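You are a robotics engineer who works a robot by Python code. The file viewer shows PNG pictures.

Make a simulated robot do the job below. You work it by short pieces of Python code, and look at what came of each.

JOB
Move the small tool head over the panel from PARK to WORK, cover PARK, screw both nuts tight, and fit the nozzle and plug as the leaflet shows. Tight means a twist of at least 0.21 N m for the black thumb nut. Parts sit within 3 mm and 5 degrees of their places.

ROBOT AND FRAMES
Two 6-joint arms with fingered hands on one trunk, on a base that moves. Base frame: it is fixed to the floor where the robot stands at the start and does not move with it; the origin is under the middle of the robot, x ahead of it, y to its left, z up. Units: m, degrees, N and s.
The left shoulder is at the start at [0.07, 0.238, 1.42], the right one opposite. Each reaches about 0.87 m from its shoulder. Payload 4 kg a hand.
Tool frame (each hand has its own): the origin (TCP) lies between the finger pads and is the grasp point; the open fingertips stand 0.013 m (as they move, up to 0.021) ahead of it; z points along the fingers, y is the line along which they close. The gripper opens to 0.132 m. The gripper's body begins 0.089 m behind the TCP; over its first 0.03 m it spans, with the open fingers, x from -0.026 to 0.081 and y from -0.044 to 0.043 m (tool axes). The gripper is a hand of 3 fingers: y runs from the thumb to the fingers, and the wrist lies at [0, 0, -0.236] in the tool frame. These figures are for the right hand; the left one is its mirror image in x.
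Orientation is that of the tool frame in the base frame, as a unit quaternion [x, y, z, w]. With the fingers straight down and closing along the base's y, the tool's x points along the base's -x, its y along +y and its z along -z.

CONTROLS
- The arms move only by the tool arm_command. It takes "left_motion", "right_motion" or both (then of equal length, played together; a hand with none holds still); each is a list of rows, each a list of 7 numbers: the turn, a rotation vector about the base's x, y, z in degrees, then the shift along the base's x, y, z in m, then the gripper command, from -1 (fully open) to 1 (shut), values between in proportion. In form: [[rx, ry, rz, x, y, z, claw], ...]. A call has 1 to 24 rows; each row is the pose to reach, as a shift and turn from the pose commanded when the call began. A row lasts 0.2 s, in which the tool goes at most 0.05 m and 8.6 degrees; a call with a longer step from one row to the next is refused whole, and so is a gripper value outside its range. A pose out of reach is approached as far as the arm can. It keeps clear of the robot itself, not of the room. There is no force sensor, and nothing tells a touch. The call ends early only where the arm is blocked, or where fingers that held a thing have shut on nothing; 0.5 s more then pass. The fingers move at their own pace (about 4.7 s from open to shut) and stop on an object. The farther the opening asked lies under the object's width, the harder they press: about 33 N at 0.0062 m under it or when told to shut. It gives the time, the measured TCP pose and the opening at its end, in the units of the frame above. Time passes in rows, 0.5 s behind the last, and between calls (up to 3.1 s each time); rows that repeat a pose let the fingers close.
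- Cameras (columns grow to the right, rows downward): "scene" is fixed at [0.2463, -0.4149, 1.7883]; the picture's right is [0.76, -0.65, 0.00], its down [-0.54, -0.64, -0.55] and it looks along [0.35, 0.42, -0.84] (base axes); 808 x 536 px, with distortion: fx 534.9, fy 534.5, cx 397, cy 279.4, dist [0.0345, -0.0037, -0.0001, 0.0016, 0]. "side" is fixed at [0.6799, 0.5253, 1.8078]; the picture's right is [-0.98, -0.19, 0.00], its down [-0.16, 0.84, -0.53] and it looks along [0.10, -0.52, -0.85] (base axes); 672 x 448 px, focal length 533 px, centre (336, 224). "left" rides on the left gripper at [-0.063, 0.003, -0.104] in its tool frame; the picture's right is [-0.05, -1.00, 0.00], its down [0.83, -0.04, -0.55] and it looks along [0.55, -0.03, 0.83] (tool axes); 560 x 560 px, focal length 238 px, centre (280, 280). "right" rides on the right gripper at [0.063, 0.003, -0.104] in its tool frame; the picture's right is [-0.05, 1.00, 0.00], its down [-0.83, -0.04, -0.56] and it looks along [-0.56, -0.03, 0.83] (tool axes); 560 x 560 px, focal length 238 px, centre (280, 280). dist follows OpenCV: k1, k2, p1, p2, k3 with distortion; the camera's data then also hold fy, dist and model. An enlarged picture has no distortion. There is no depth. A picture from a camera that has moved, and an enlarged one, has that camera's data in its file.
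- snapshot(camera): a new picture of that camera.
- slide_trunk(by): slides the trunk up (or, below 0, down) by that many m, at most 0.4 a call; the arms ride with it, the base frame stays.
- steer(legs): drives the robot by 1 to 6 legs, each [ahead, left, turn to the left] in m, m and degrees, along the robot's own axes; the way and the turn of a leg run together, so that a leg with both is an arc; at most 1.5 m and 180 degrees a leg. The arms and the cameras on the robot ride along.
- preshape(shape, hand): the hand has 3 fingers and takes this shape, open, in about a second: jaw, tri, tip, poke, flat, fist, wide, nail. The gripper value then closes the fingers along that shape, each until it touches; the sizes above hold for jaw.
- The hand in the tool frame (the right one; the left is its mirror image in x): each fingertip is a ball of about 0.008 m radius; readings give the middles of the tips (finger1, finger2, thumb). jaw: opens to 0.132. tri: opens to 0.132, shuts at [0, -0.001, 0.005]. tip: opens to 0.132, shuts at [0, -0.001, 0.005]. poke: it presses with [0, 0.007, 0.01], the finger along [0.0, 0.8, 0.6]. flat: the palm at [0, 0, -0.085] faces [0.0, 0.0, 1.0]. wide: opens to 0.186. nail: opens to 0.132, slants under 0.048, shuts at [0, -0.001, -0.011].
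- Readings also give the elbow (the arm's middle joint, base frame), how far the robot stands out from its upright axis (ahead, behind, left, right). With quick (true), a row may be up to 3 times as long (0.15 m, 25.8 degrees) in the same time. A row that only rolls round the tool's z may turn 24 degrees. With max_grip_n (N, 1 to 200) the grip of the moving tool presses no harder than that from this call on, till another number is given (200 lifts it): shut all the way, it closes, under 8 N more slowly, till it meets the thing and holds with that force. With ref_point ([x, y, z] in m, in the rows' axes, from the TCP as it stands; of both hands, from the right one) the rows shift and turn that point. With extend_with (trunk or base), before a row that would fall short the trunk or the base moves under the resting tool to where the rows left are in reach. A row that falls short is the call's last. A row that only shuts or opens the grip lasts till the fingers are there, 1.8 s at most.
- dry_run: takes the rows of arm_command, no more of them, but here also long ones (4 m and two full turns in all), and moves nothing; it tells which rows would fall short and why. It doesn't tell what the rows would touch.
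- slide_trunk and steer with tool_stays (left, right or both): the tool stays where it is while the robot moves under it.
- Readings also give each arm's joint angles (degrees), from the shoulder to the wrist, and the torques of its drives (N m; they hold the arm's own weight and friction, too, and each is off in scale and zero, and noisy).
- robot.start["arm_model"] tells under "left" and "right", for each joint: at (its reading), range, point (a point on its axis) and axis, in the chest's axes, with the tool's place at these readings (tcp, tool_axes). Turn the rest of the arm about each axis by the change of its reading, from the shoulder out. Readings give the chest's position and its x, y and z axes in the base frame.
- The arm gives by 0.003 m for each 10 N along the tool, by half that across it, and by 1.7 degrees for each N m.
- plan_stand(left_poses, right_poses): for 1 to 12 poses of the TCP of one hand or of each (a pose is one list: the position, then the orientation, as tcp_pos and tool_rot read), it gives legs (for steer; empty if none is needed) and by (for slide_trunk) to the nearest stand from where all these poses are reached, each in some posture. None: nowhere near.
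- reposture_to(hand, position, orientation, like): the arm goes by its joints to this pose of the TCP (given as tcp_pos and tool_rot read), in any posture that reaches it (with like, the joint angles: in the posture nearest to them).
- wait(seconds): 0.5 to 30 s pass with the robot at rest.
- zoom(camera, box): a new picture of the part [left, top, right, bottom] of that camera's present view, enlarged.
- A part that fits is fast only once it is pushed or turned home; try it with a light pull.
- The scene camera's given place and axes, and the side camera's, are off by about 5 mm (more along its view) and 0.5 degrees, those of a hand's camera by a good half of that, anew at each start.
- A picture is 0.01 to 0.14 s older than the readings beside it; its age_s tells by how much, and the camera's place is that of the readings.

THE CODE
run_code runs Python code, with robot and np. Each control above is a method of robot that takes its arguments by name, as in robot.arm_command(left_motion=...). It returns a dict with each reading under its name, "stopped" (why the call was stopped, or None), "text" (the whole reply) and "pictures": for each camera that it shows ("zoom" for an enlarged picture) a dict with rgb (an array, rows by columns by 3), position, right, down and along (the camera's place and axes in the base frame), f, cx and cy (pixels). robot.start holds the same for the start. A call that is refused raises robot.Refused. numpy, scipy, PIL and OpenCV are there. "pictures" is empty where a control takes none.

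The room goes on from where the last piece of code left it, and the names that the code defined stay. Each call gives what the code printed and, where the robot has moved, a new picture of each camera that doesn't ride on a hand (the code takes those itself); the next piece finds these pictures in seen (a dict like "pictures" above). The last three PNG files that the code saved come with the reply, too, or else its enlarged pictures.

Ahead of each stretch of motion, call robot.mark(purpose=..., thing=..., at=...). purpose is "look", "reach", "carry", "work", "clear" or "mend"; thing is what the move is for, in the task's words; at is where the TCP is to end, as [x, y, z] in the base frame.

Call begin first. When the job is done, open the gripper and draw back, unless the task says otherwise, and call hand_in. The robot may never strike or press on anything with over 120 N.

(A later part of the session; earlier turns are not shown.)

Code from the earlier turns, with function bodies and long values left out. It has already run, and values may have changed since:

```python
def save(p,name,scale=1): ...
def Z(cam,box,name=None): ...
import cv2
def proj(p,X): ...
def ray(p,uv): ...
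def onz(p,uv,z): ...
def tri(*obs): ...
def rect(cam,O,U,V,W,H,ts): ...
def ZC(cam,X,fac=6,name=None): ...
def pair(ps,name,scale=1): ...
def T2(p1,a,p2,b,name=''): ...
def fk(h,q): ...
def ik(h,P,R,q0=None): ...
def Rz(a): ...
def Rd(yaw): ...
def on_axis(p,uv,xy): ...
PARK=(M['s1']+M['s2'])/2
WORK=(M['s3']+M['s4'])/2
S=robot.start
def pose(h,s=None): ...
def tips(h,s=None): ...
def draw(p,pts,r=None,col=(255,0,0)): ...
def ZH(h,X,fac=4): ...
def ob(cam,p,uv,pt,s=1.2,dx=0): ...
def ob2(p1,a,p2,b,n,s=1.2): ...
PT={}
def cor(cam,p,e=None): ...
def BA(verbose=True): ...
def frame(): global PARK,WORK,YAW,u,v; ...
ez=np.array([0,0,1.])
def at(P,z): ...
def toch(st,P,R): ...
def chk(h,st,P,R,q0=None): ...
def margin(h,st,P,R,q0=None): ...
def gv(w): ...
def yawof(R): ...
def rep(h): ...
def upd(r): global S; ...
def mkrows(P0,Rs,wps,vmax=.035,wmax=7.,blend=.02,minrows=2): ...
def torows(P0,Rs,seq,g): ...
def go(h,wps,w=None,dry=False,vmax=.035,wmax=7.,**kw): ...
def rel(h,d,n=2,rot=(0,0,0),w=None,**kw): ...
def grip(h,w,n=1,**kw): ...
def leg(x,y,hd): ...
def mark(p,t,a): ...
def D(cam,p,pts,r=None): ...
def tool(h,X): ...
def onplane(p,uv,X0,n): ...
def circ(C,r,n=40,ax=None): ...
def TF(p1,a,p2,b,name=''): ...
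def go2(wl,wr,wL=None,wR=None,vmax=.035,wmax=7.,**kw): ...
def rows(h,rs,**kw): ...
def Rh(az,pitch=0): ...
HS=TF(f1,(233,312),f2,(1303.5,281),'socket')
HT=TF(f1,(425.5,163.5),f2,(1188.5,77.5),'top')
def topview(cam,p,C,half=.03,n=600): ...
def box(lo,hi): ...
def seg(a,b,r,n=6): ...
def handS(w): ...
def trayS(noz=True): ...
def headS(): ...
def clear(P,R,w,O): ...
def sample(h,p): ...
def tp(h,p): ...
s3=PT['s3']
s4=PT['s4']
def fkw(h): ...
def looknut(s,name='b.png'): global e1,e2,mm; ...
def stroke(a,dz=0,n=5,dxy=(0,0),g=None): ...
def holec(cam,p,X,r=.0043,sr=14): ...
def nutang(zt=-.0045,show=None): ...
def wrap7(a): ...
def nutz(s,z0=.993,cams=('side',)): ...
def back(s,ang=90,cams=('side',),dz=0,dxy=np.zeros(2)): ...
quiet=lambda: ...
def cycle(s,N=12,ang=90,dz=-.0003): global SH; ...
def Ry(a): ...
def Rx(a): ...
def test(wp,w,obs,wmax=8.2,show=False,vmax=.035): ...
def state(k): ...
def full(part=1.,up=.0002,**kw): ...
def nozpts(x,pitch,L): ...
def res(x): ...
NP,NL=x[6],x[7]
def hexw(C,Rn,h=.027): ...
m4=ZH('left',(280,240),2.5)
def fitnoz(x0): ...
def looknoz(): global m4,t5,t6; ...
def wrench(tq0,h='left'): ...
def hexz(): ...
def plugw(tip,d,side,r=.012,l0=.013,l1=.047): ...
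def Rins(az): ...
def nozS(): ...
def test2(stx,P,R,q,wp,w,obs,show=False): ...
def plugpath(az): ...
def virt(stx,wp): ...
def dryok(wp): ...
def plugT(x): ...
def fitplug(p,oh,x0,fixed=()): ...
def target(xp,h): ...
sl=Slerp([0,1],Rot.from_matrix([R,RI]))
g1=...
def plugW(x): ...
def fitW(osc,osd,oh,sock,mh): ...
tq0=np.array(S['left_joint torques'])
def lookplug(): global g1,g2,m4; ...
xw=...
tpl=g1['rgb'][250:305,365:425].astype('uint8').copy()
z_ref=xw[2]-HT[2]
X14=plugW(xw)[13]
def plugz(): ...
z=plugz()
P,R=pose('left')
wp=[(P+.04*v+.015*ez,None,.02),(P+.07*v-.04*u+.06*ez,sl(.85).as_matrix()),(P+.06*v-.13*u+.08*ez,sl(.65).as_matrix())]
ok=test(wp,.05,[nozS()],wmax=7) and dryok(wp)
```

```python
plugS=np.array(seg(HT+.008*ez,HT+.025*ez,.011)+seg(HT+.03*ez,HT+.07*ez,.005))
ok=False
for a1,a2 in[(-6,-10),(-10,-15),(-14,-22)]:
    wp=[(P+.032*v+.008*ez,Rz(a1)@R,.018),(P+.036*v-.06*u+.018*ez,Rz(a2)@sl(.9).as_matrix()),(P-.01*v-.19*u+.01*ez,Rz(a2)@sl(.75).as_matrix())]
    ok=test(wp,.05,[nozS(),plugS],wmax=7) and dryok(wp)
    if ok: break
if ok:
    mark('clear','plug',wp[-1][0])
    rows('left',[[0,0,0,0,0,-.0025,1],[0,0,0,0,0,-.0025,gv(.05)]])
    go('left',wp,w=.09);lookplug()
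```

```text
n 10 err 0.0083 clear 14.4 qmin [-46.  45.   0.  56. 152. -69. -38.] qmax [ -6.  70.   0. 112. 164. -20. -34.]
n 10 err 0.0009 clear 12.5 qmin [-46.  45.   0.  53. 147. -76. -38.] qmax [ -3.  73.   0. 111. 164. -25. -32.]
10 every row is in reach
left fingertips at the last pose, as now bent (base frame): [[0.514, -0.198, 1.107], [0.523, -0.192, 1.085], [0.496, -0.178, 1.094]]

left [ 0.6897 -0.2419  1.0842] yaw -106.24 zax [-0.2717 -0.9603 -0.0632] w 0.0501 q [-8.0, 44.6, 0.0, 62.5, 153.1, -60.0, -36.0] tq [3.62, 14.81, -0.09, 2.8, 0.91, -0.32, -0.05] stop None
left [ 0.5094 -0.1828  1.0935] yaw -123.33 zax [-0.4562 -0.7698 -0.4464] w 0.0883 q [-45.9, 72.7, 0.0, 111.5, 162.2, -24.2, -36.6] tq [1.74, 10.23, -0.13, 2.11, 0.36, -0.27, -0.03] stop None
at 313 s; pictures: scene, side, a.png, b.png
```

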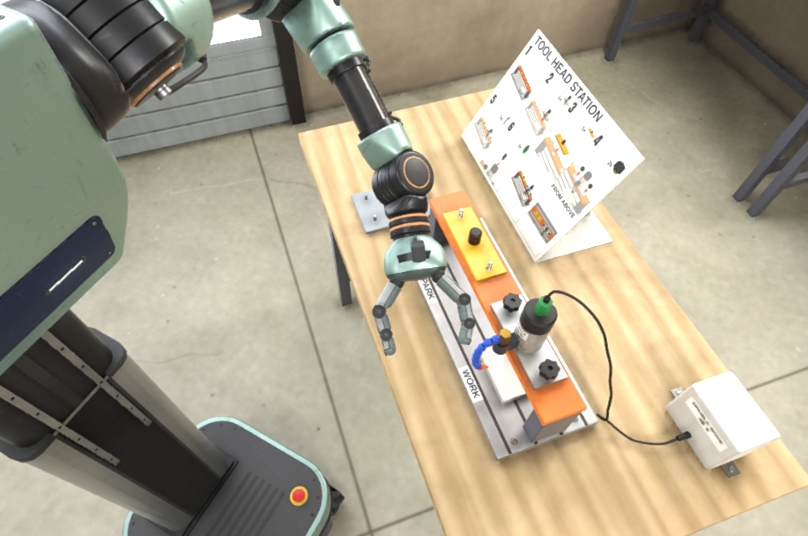

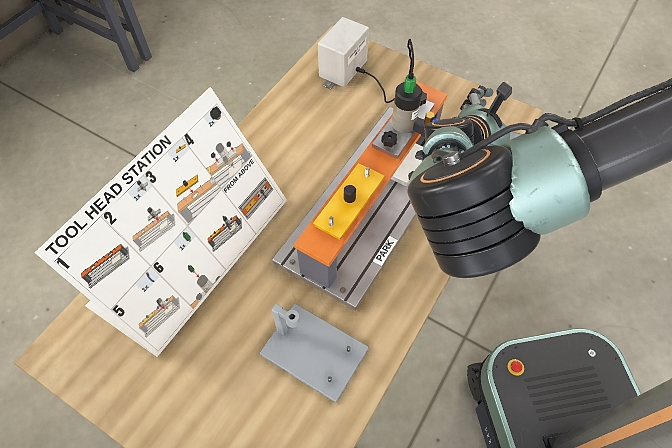

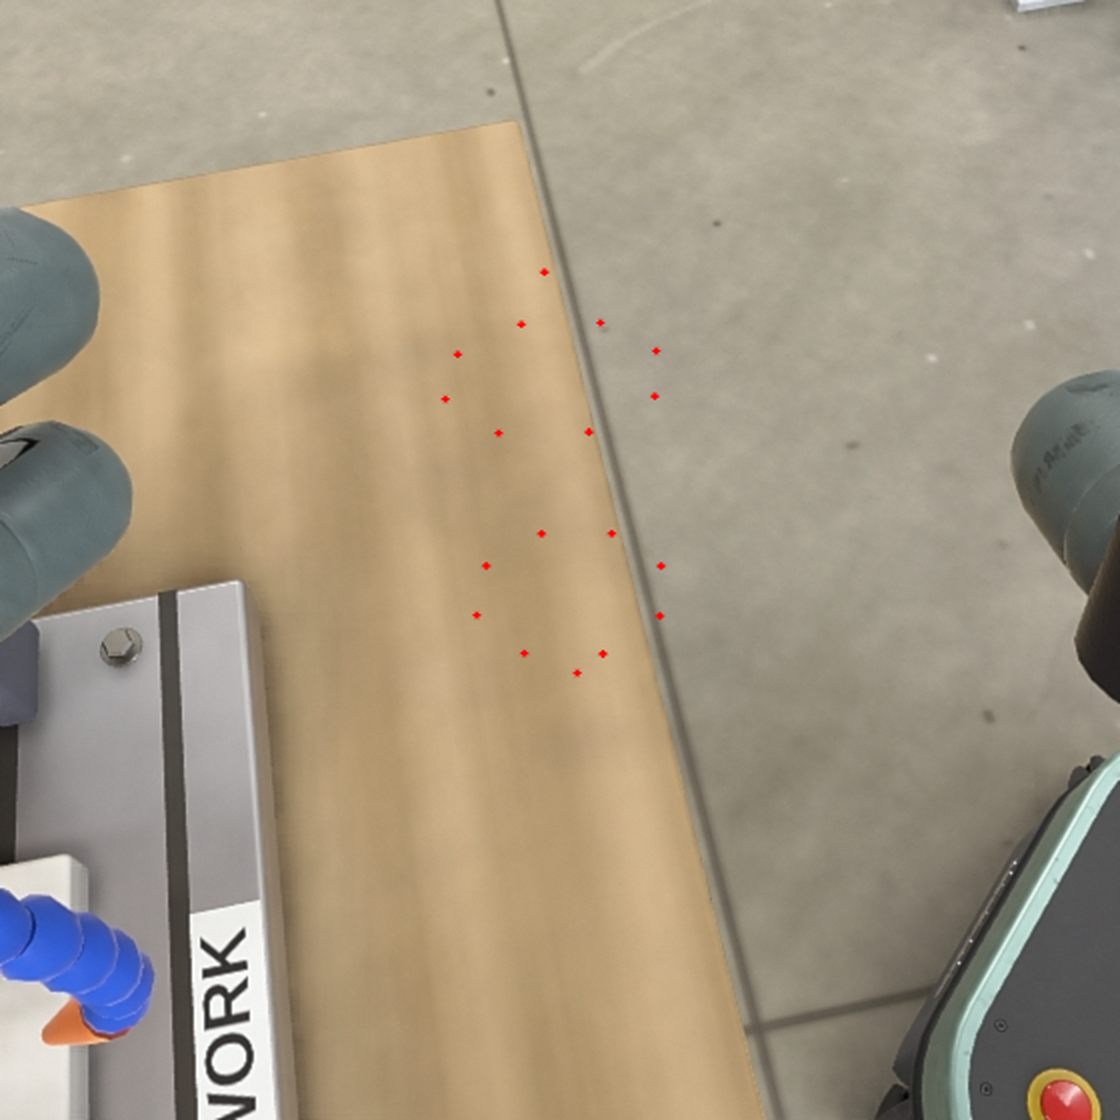

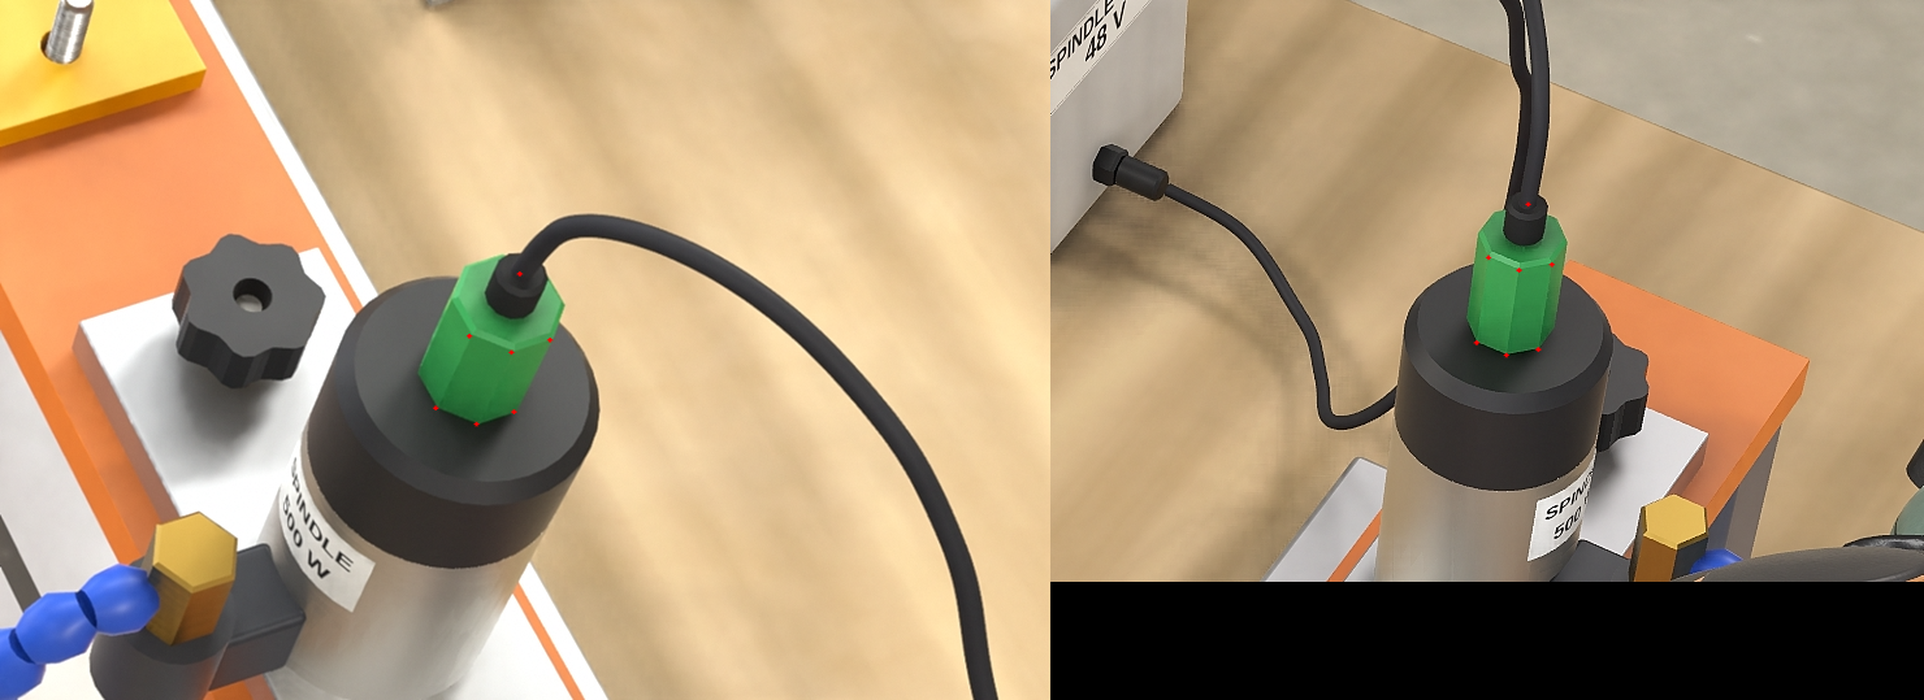

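```python
T=[PT[n]+PARK-WORK for n in['cc1','cc2','cc3','cc4','knob0']]
pair([D('scene',ZC('scene',at(PARK,.98),5),T),D('side',ZC('side',at(PARK,.98),5),T)],'a.png',1.3)
Wt,_=nozpts(np.r_[HS+.026*ez,0,0,0],NP,NL)
save(D('scene',ZC('scene',at(WORK-.02*u,.99),4.5),np.r_[Wt[:17],[at(s3,.991),at(s4,.991)]]),'b.png',2)
print(plugz(),hexz());rep('right')
```

```text
(np.float64(-10.93), 0.77) (array([-0.0003,  0.0006,  0.027 ]), np.int32(2392))
right [ 0.0673 -0.4659  1.0501] yaw -69.38 zax [ 0.0005 -0.0028 -1.    ] w 0.0751 q [15.6, -3.2, 0.0, 98.1, -3.3, -113.5, -89.9] tq [10.84, -1.49, 0.19, 5.76, 0.03, 0.1, -0.02] stop None
at 313 s; pictures: a.png, b.png
```

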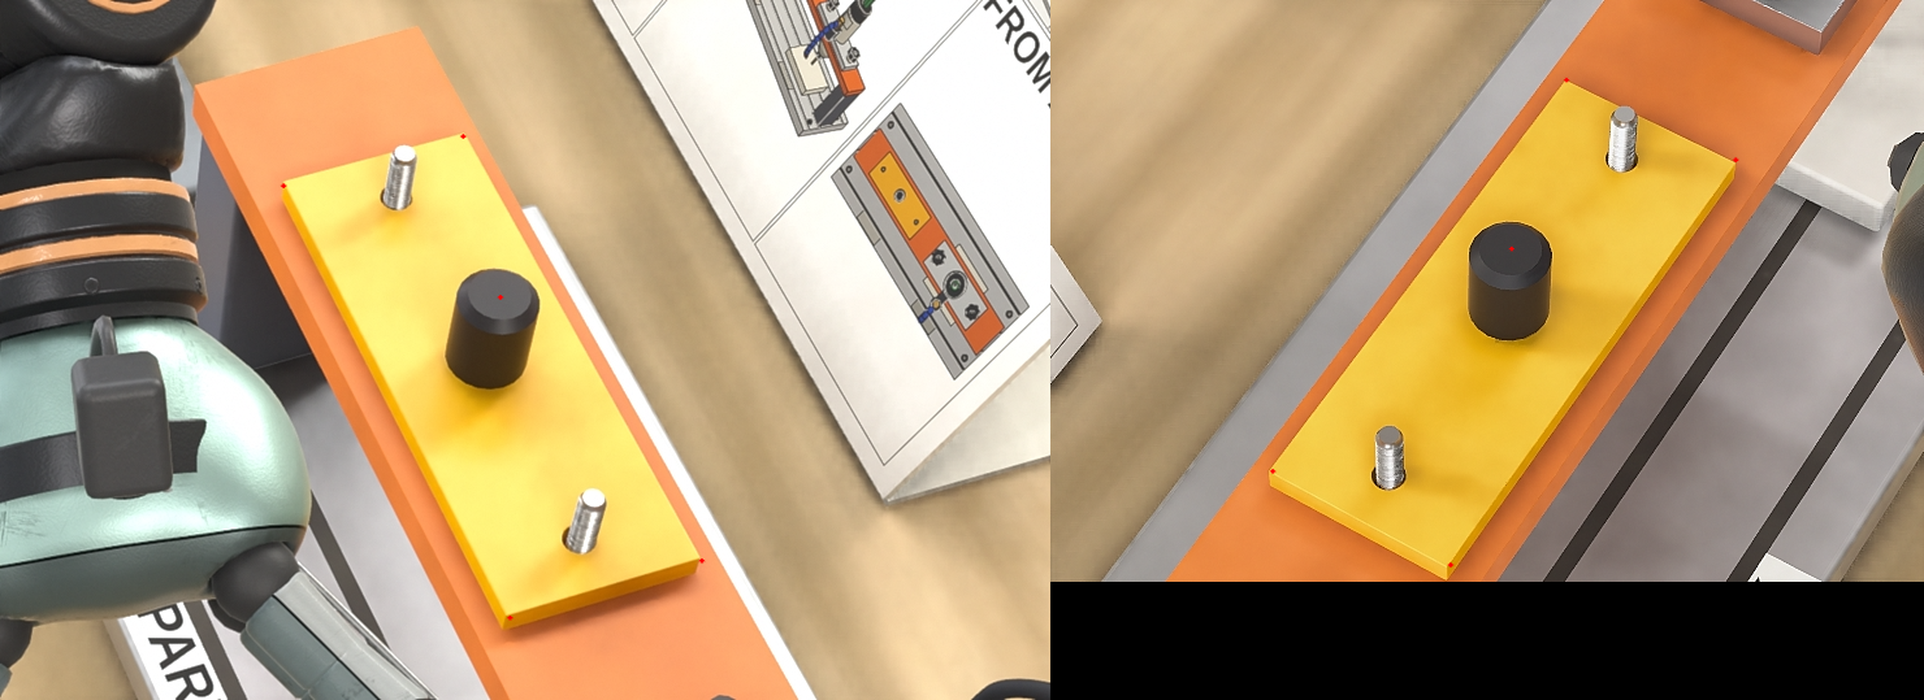

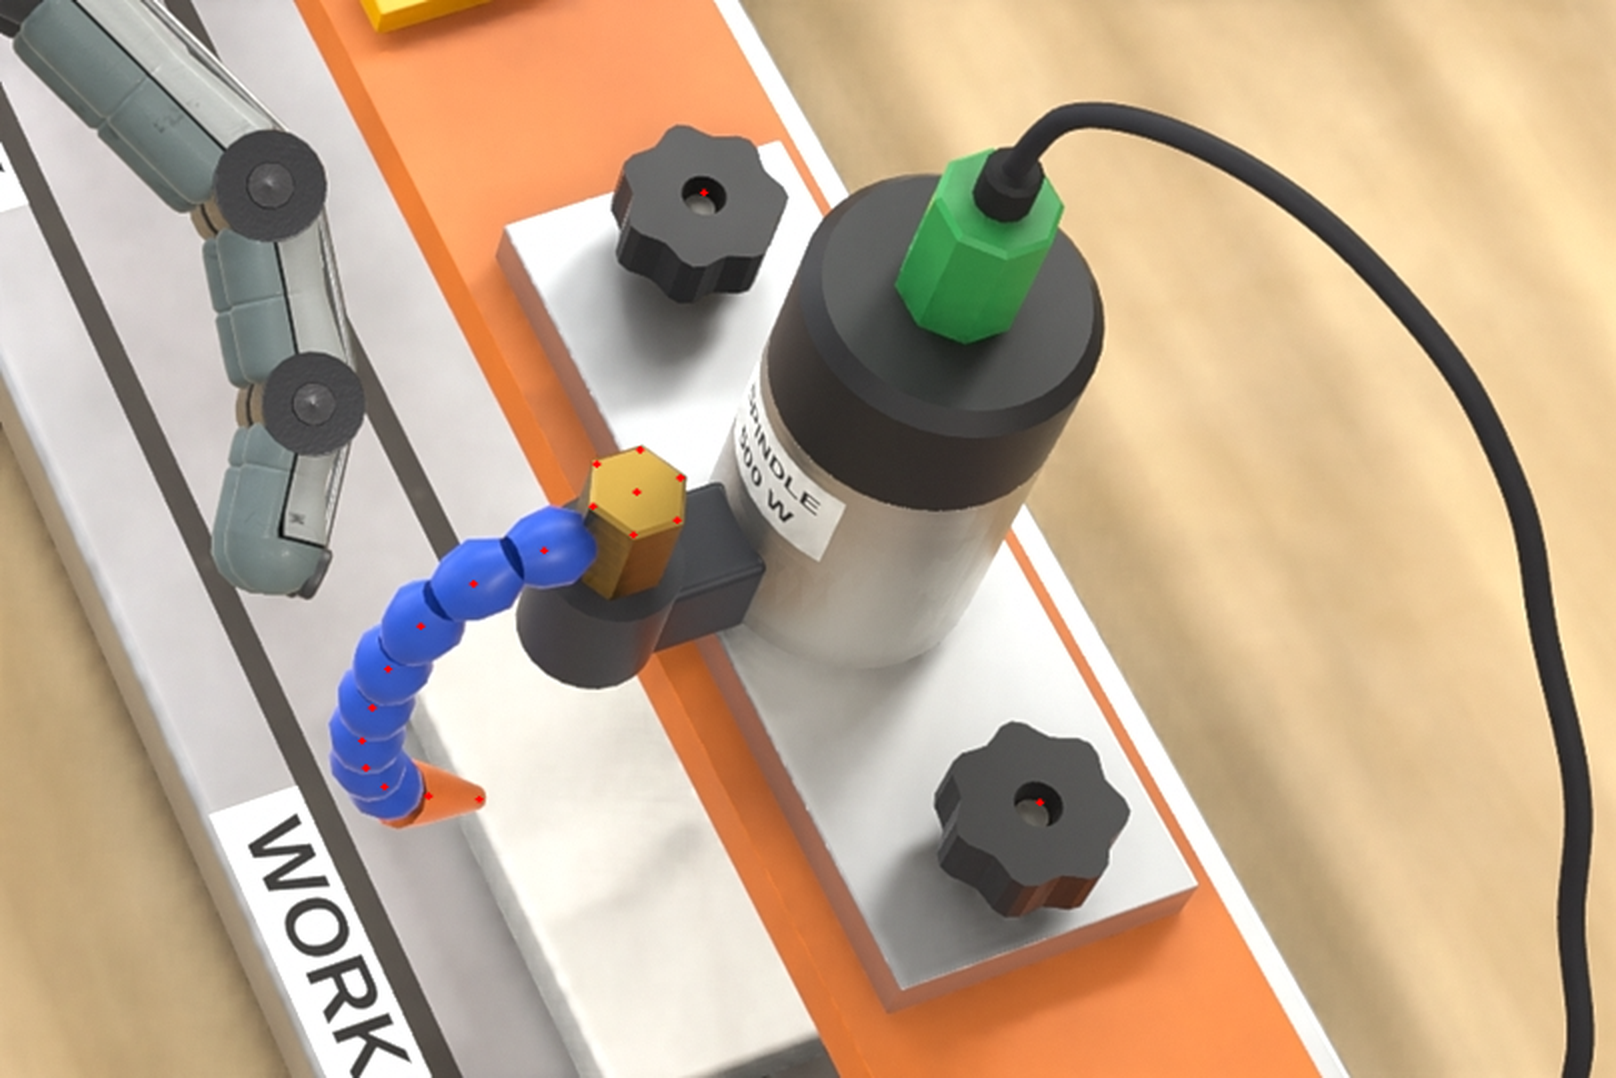

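Request:
hand_in()

```text
Handed in.
```

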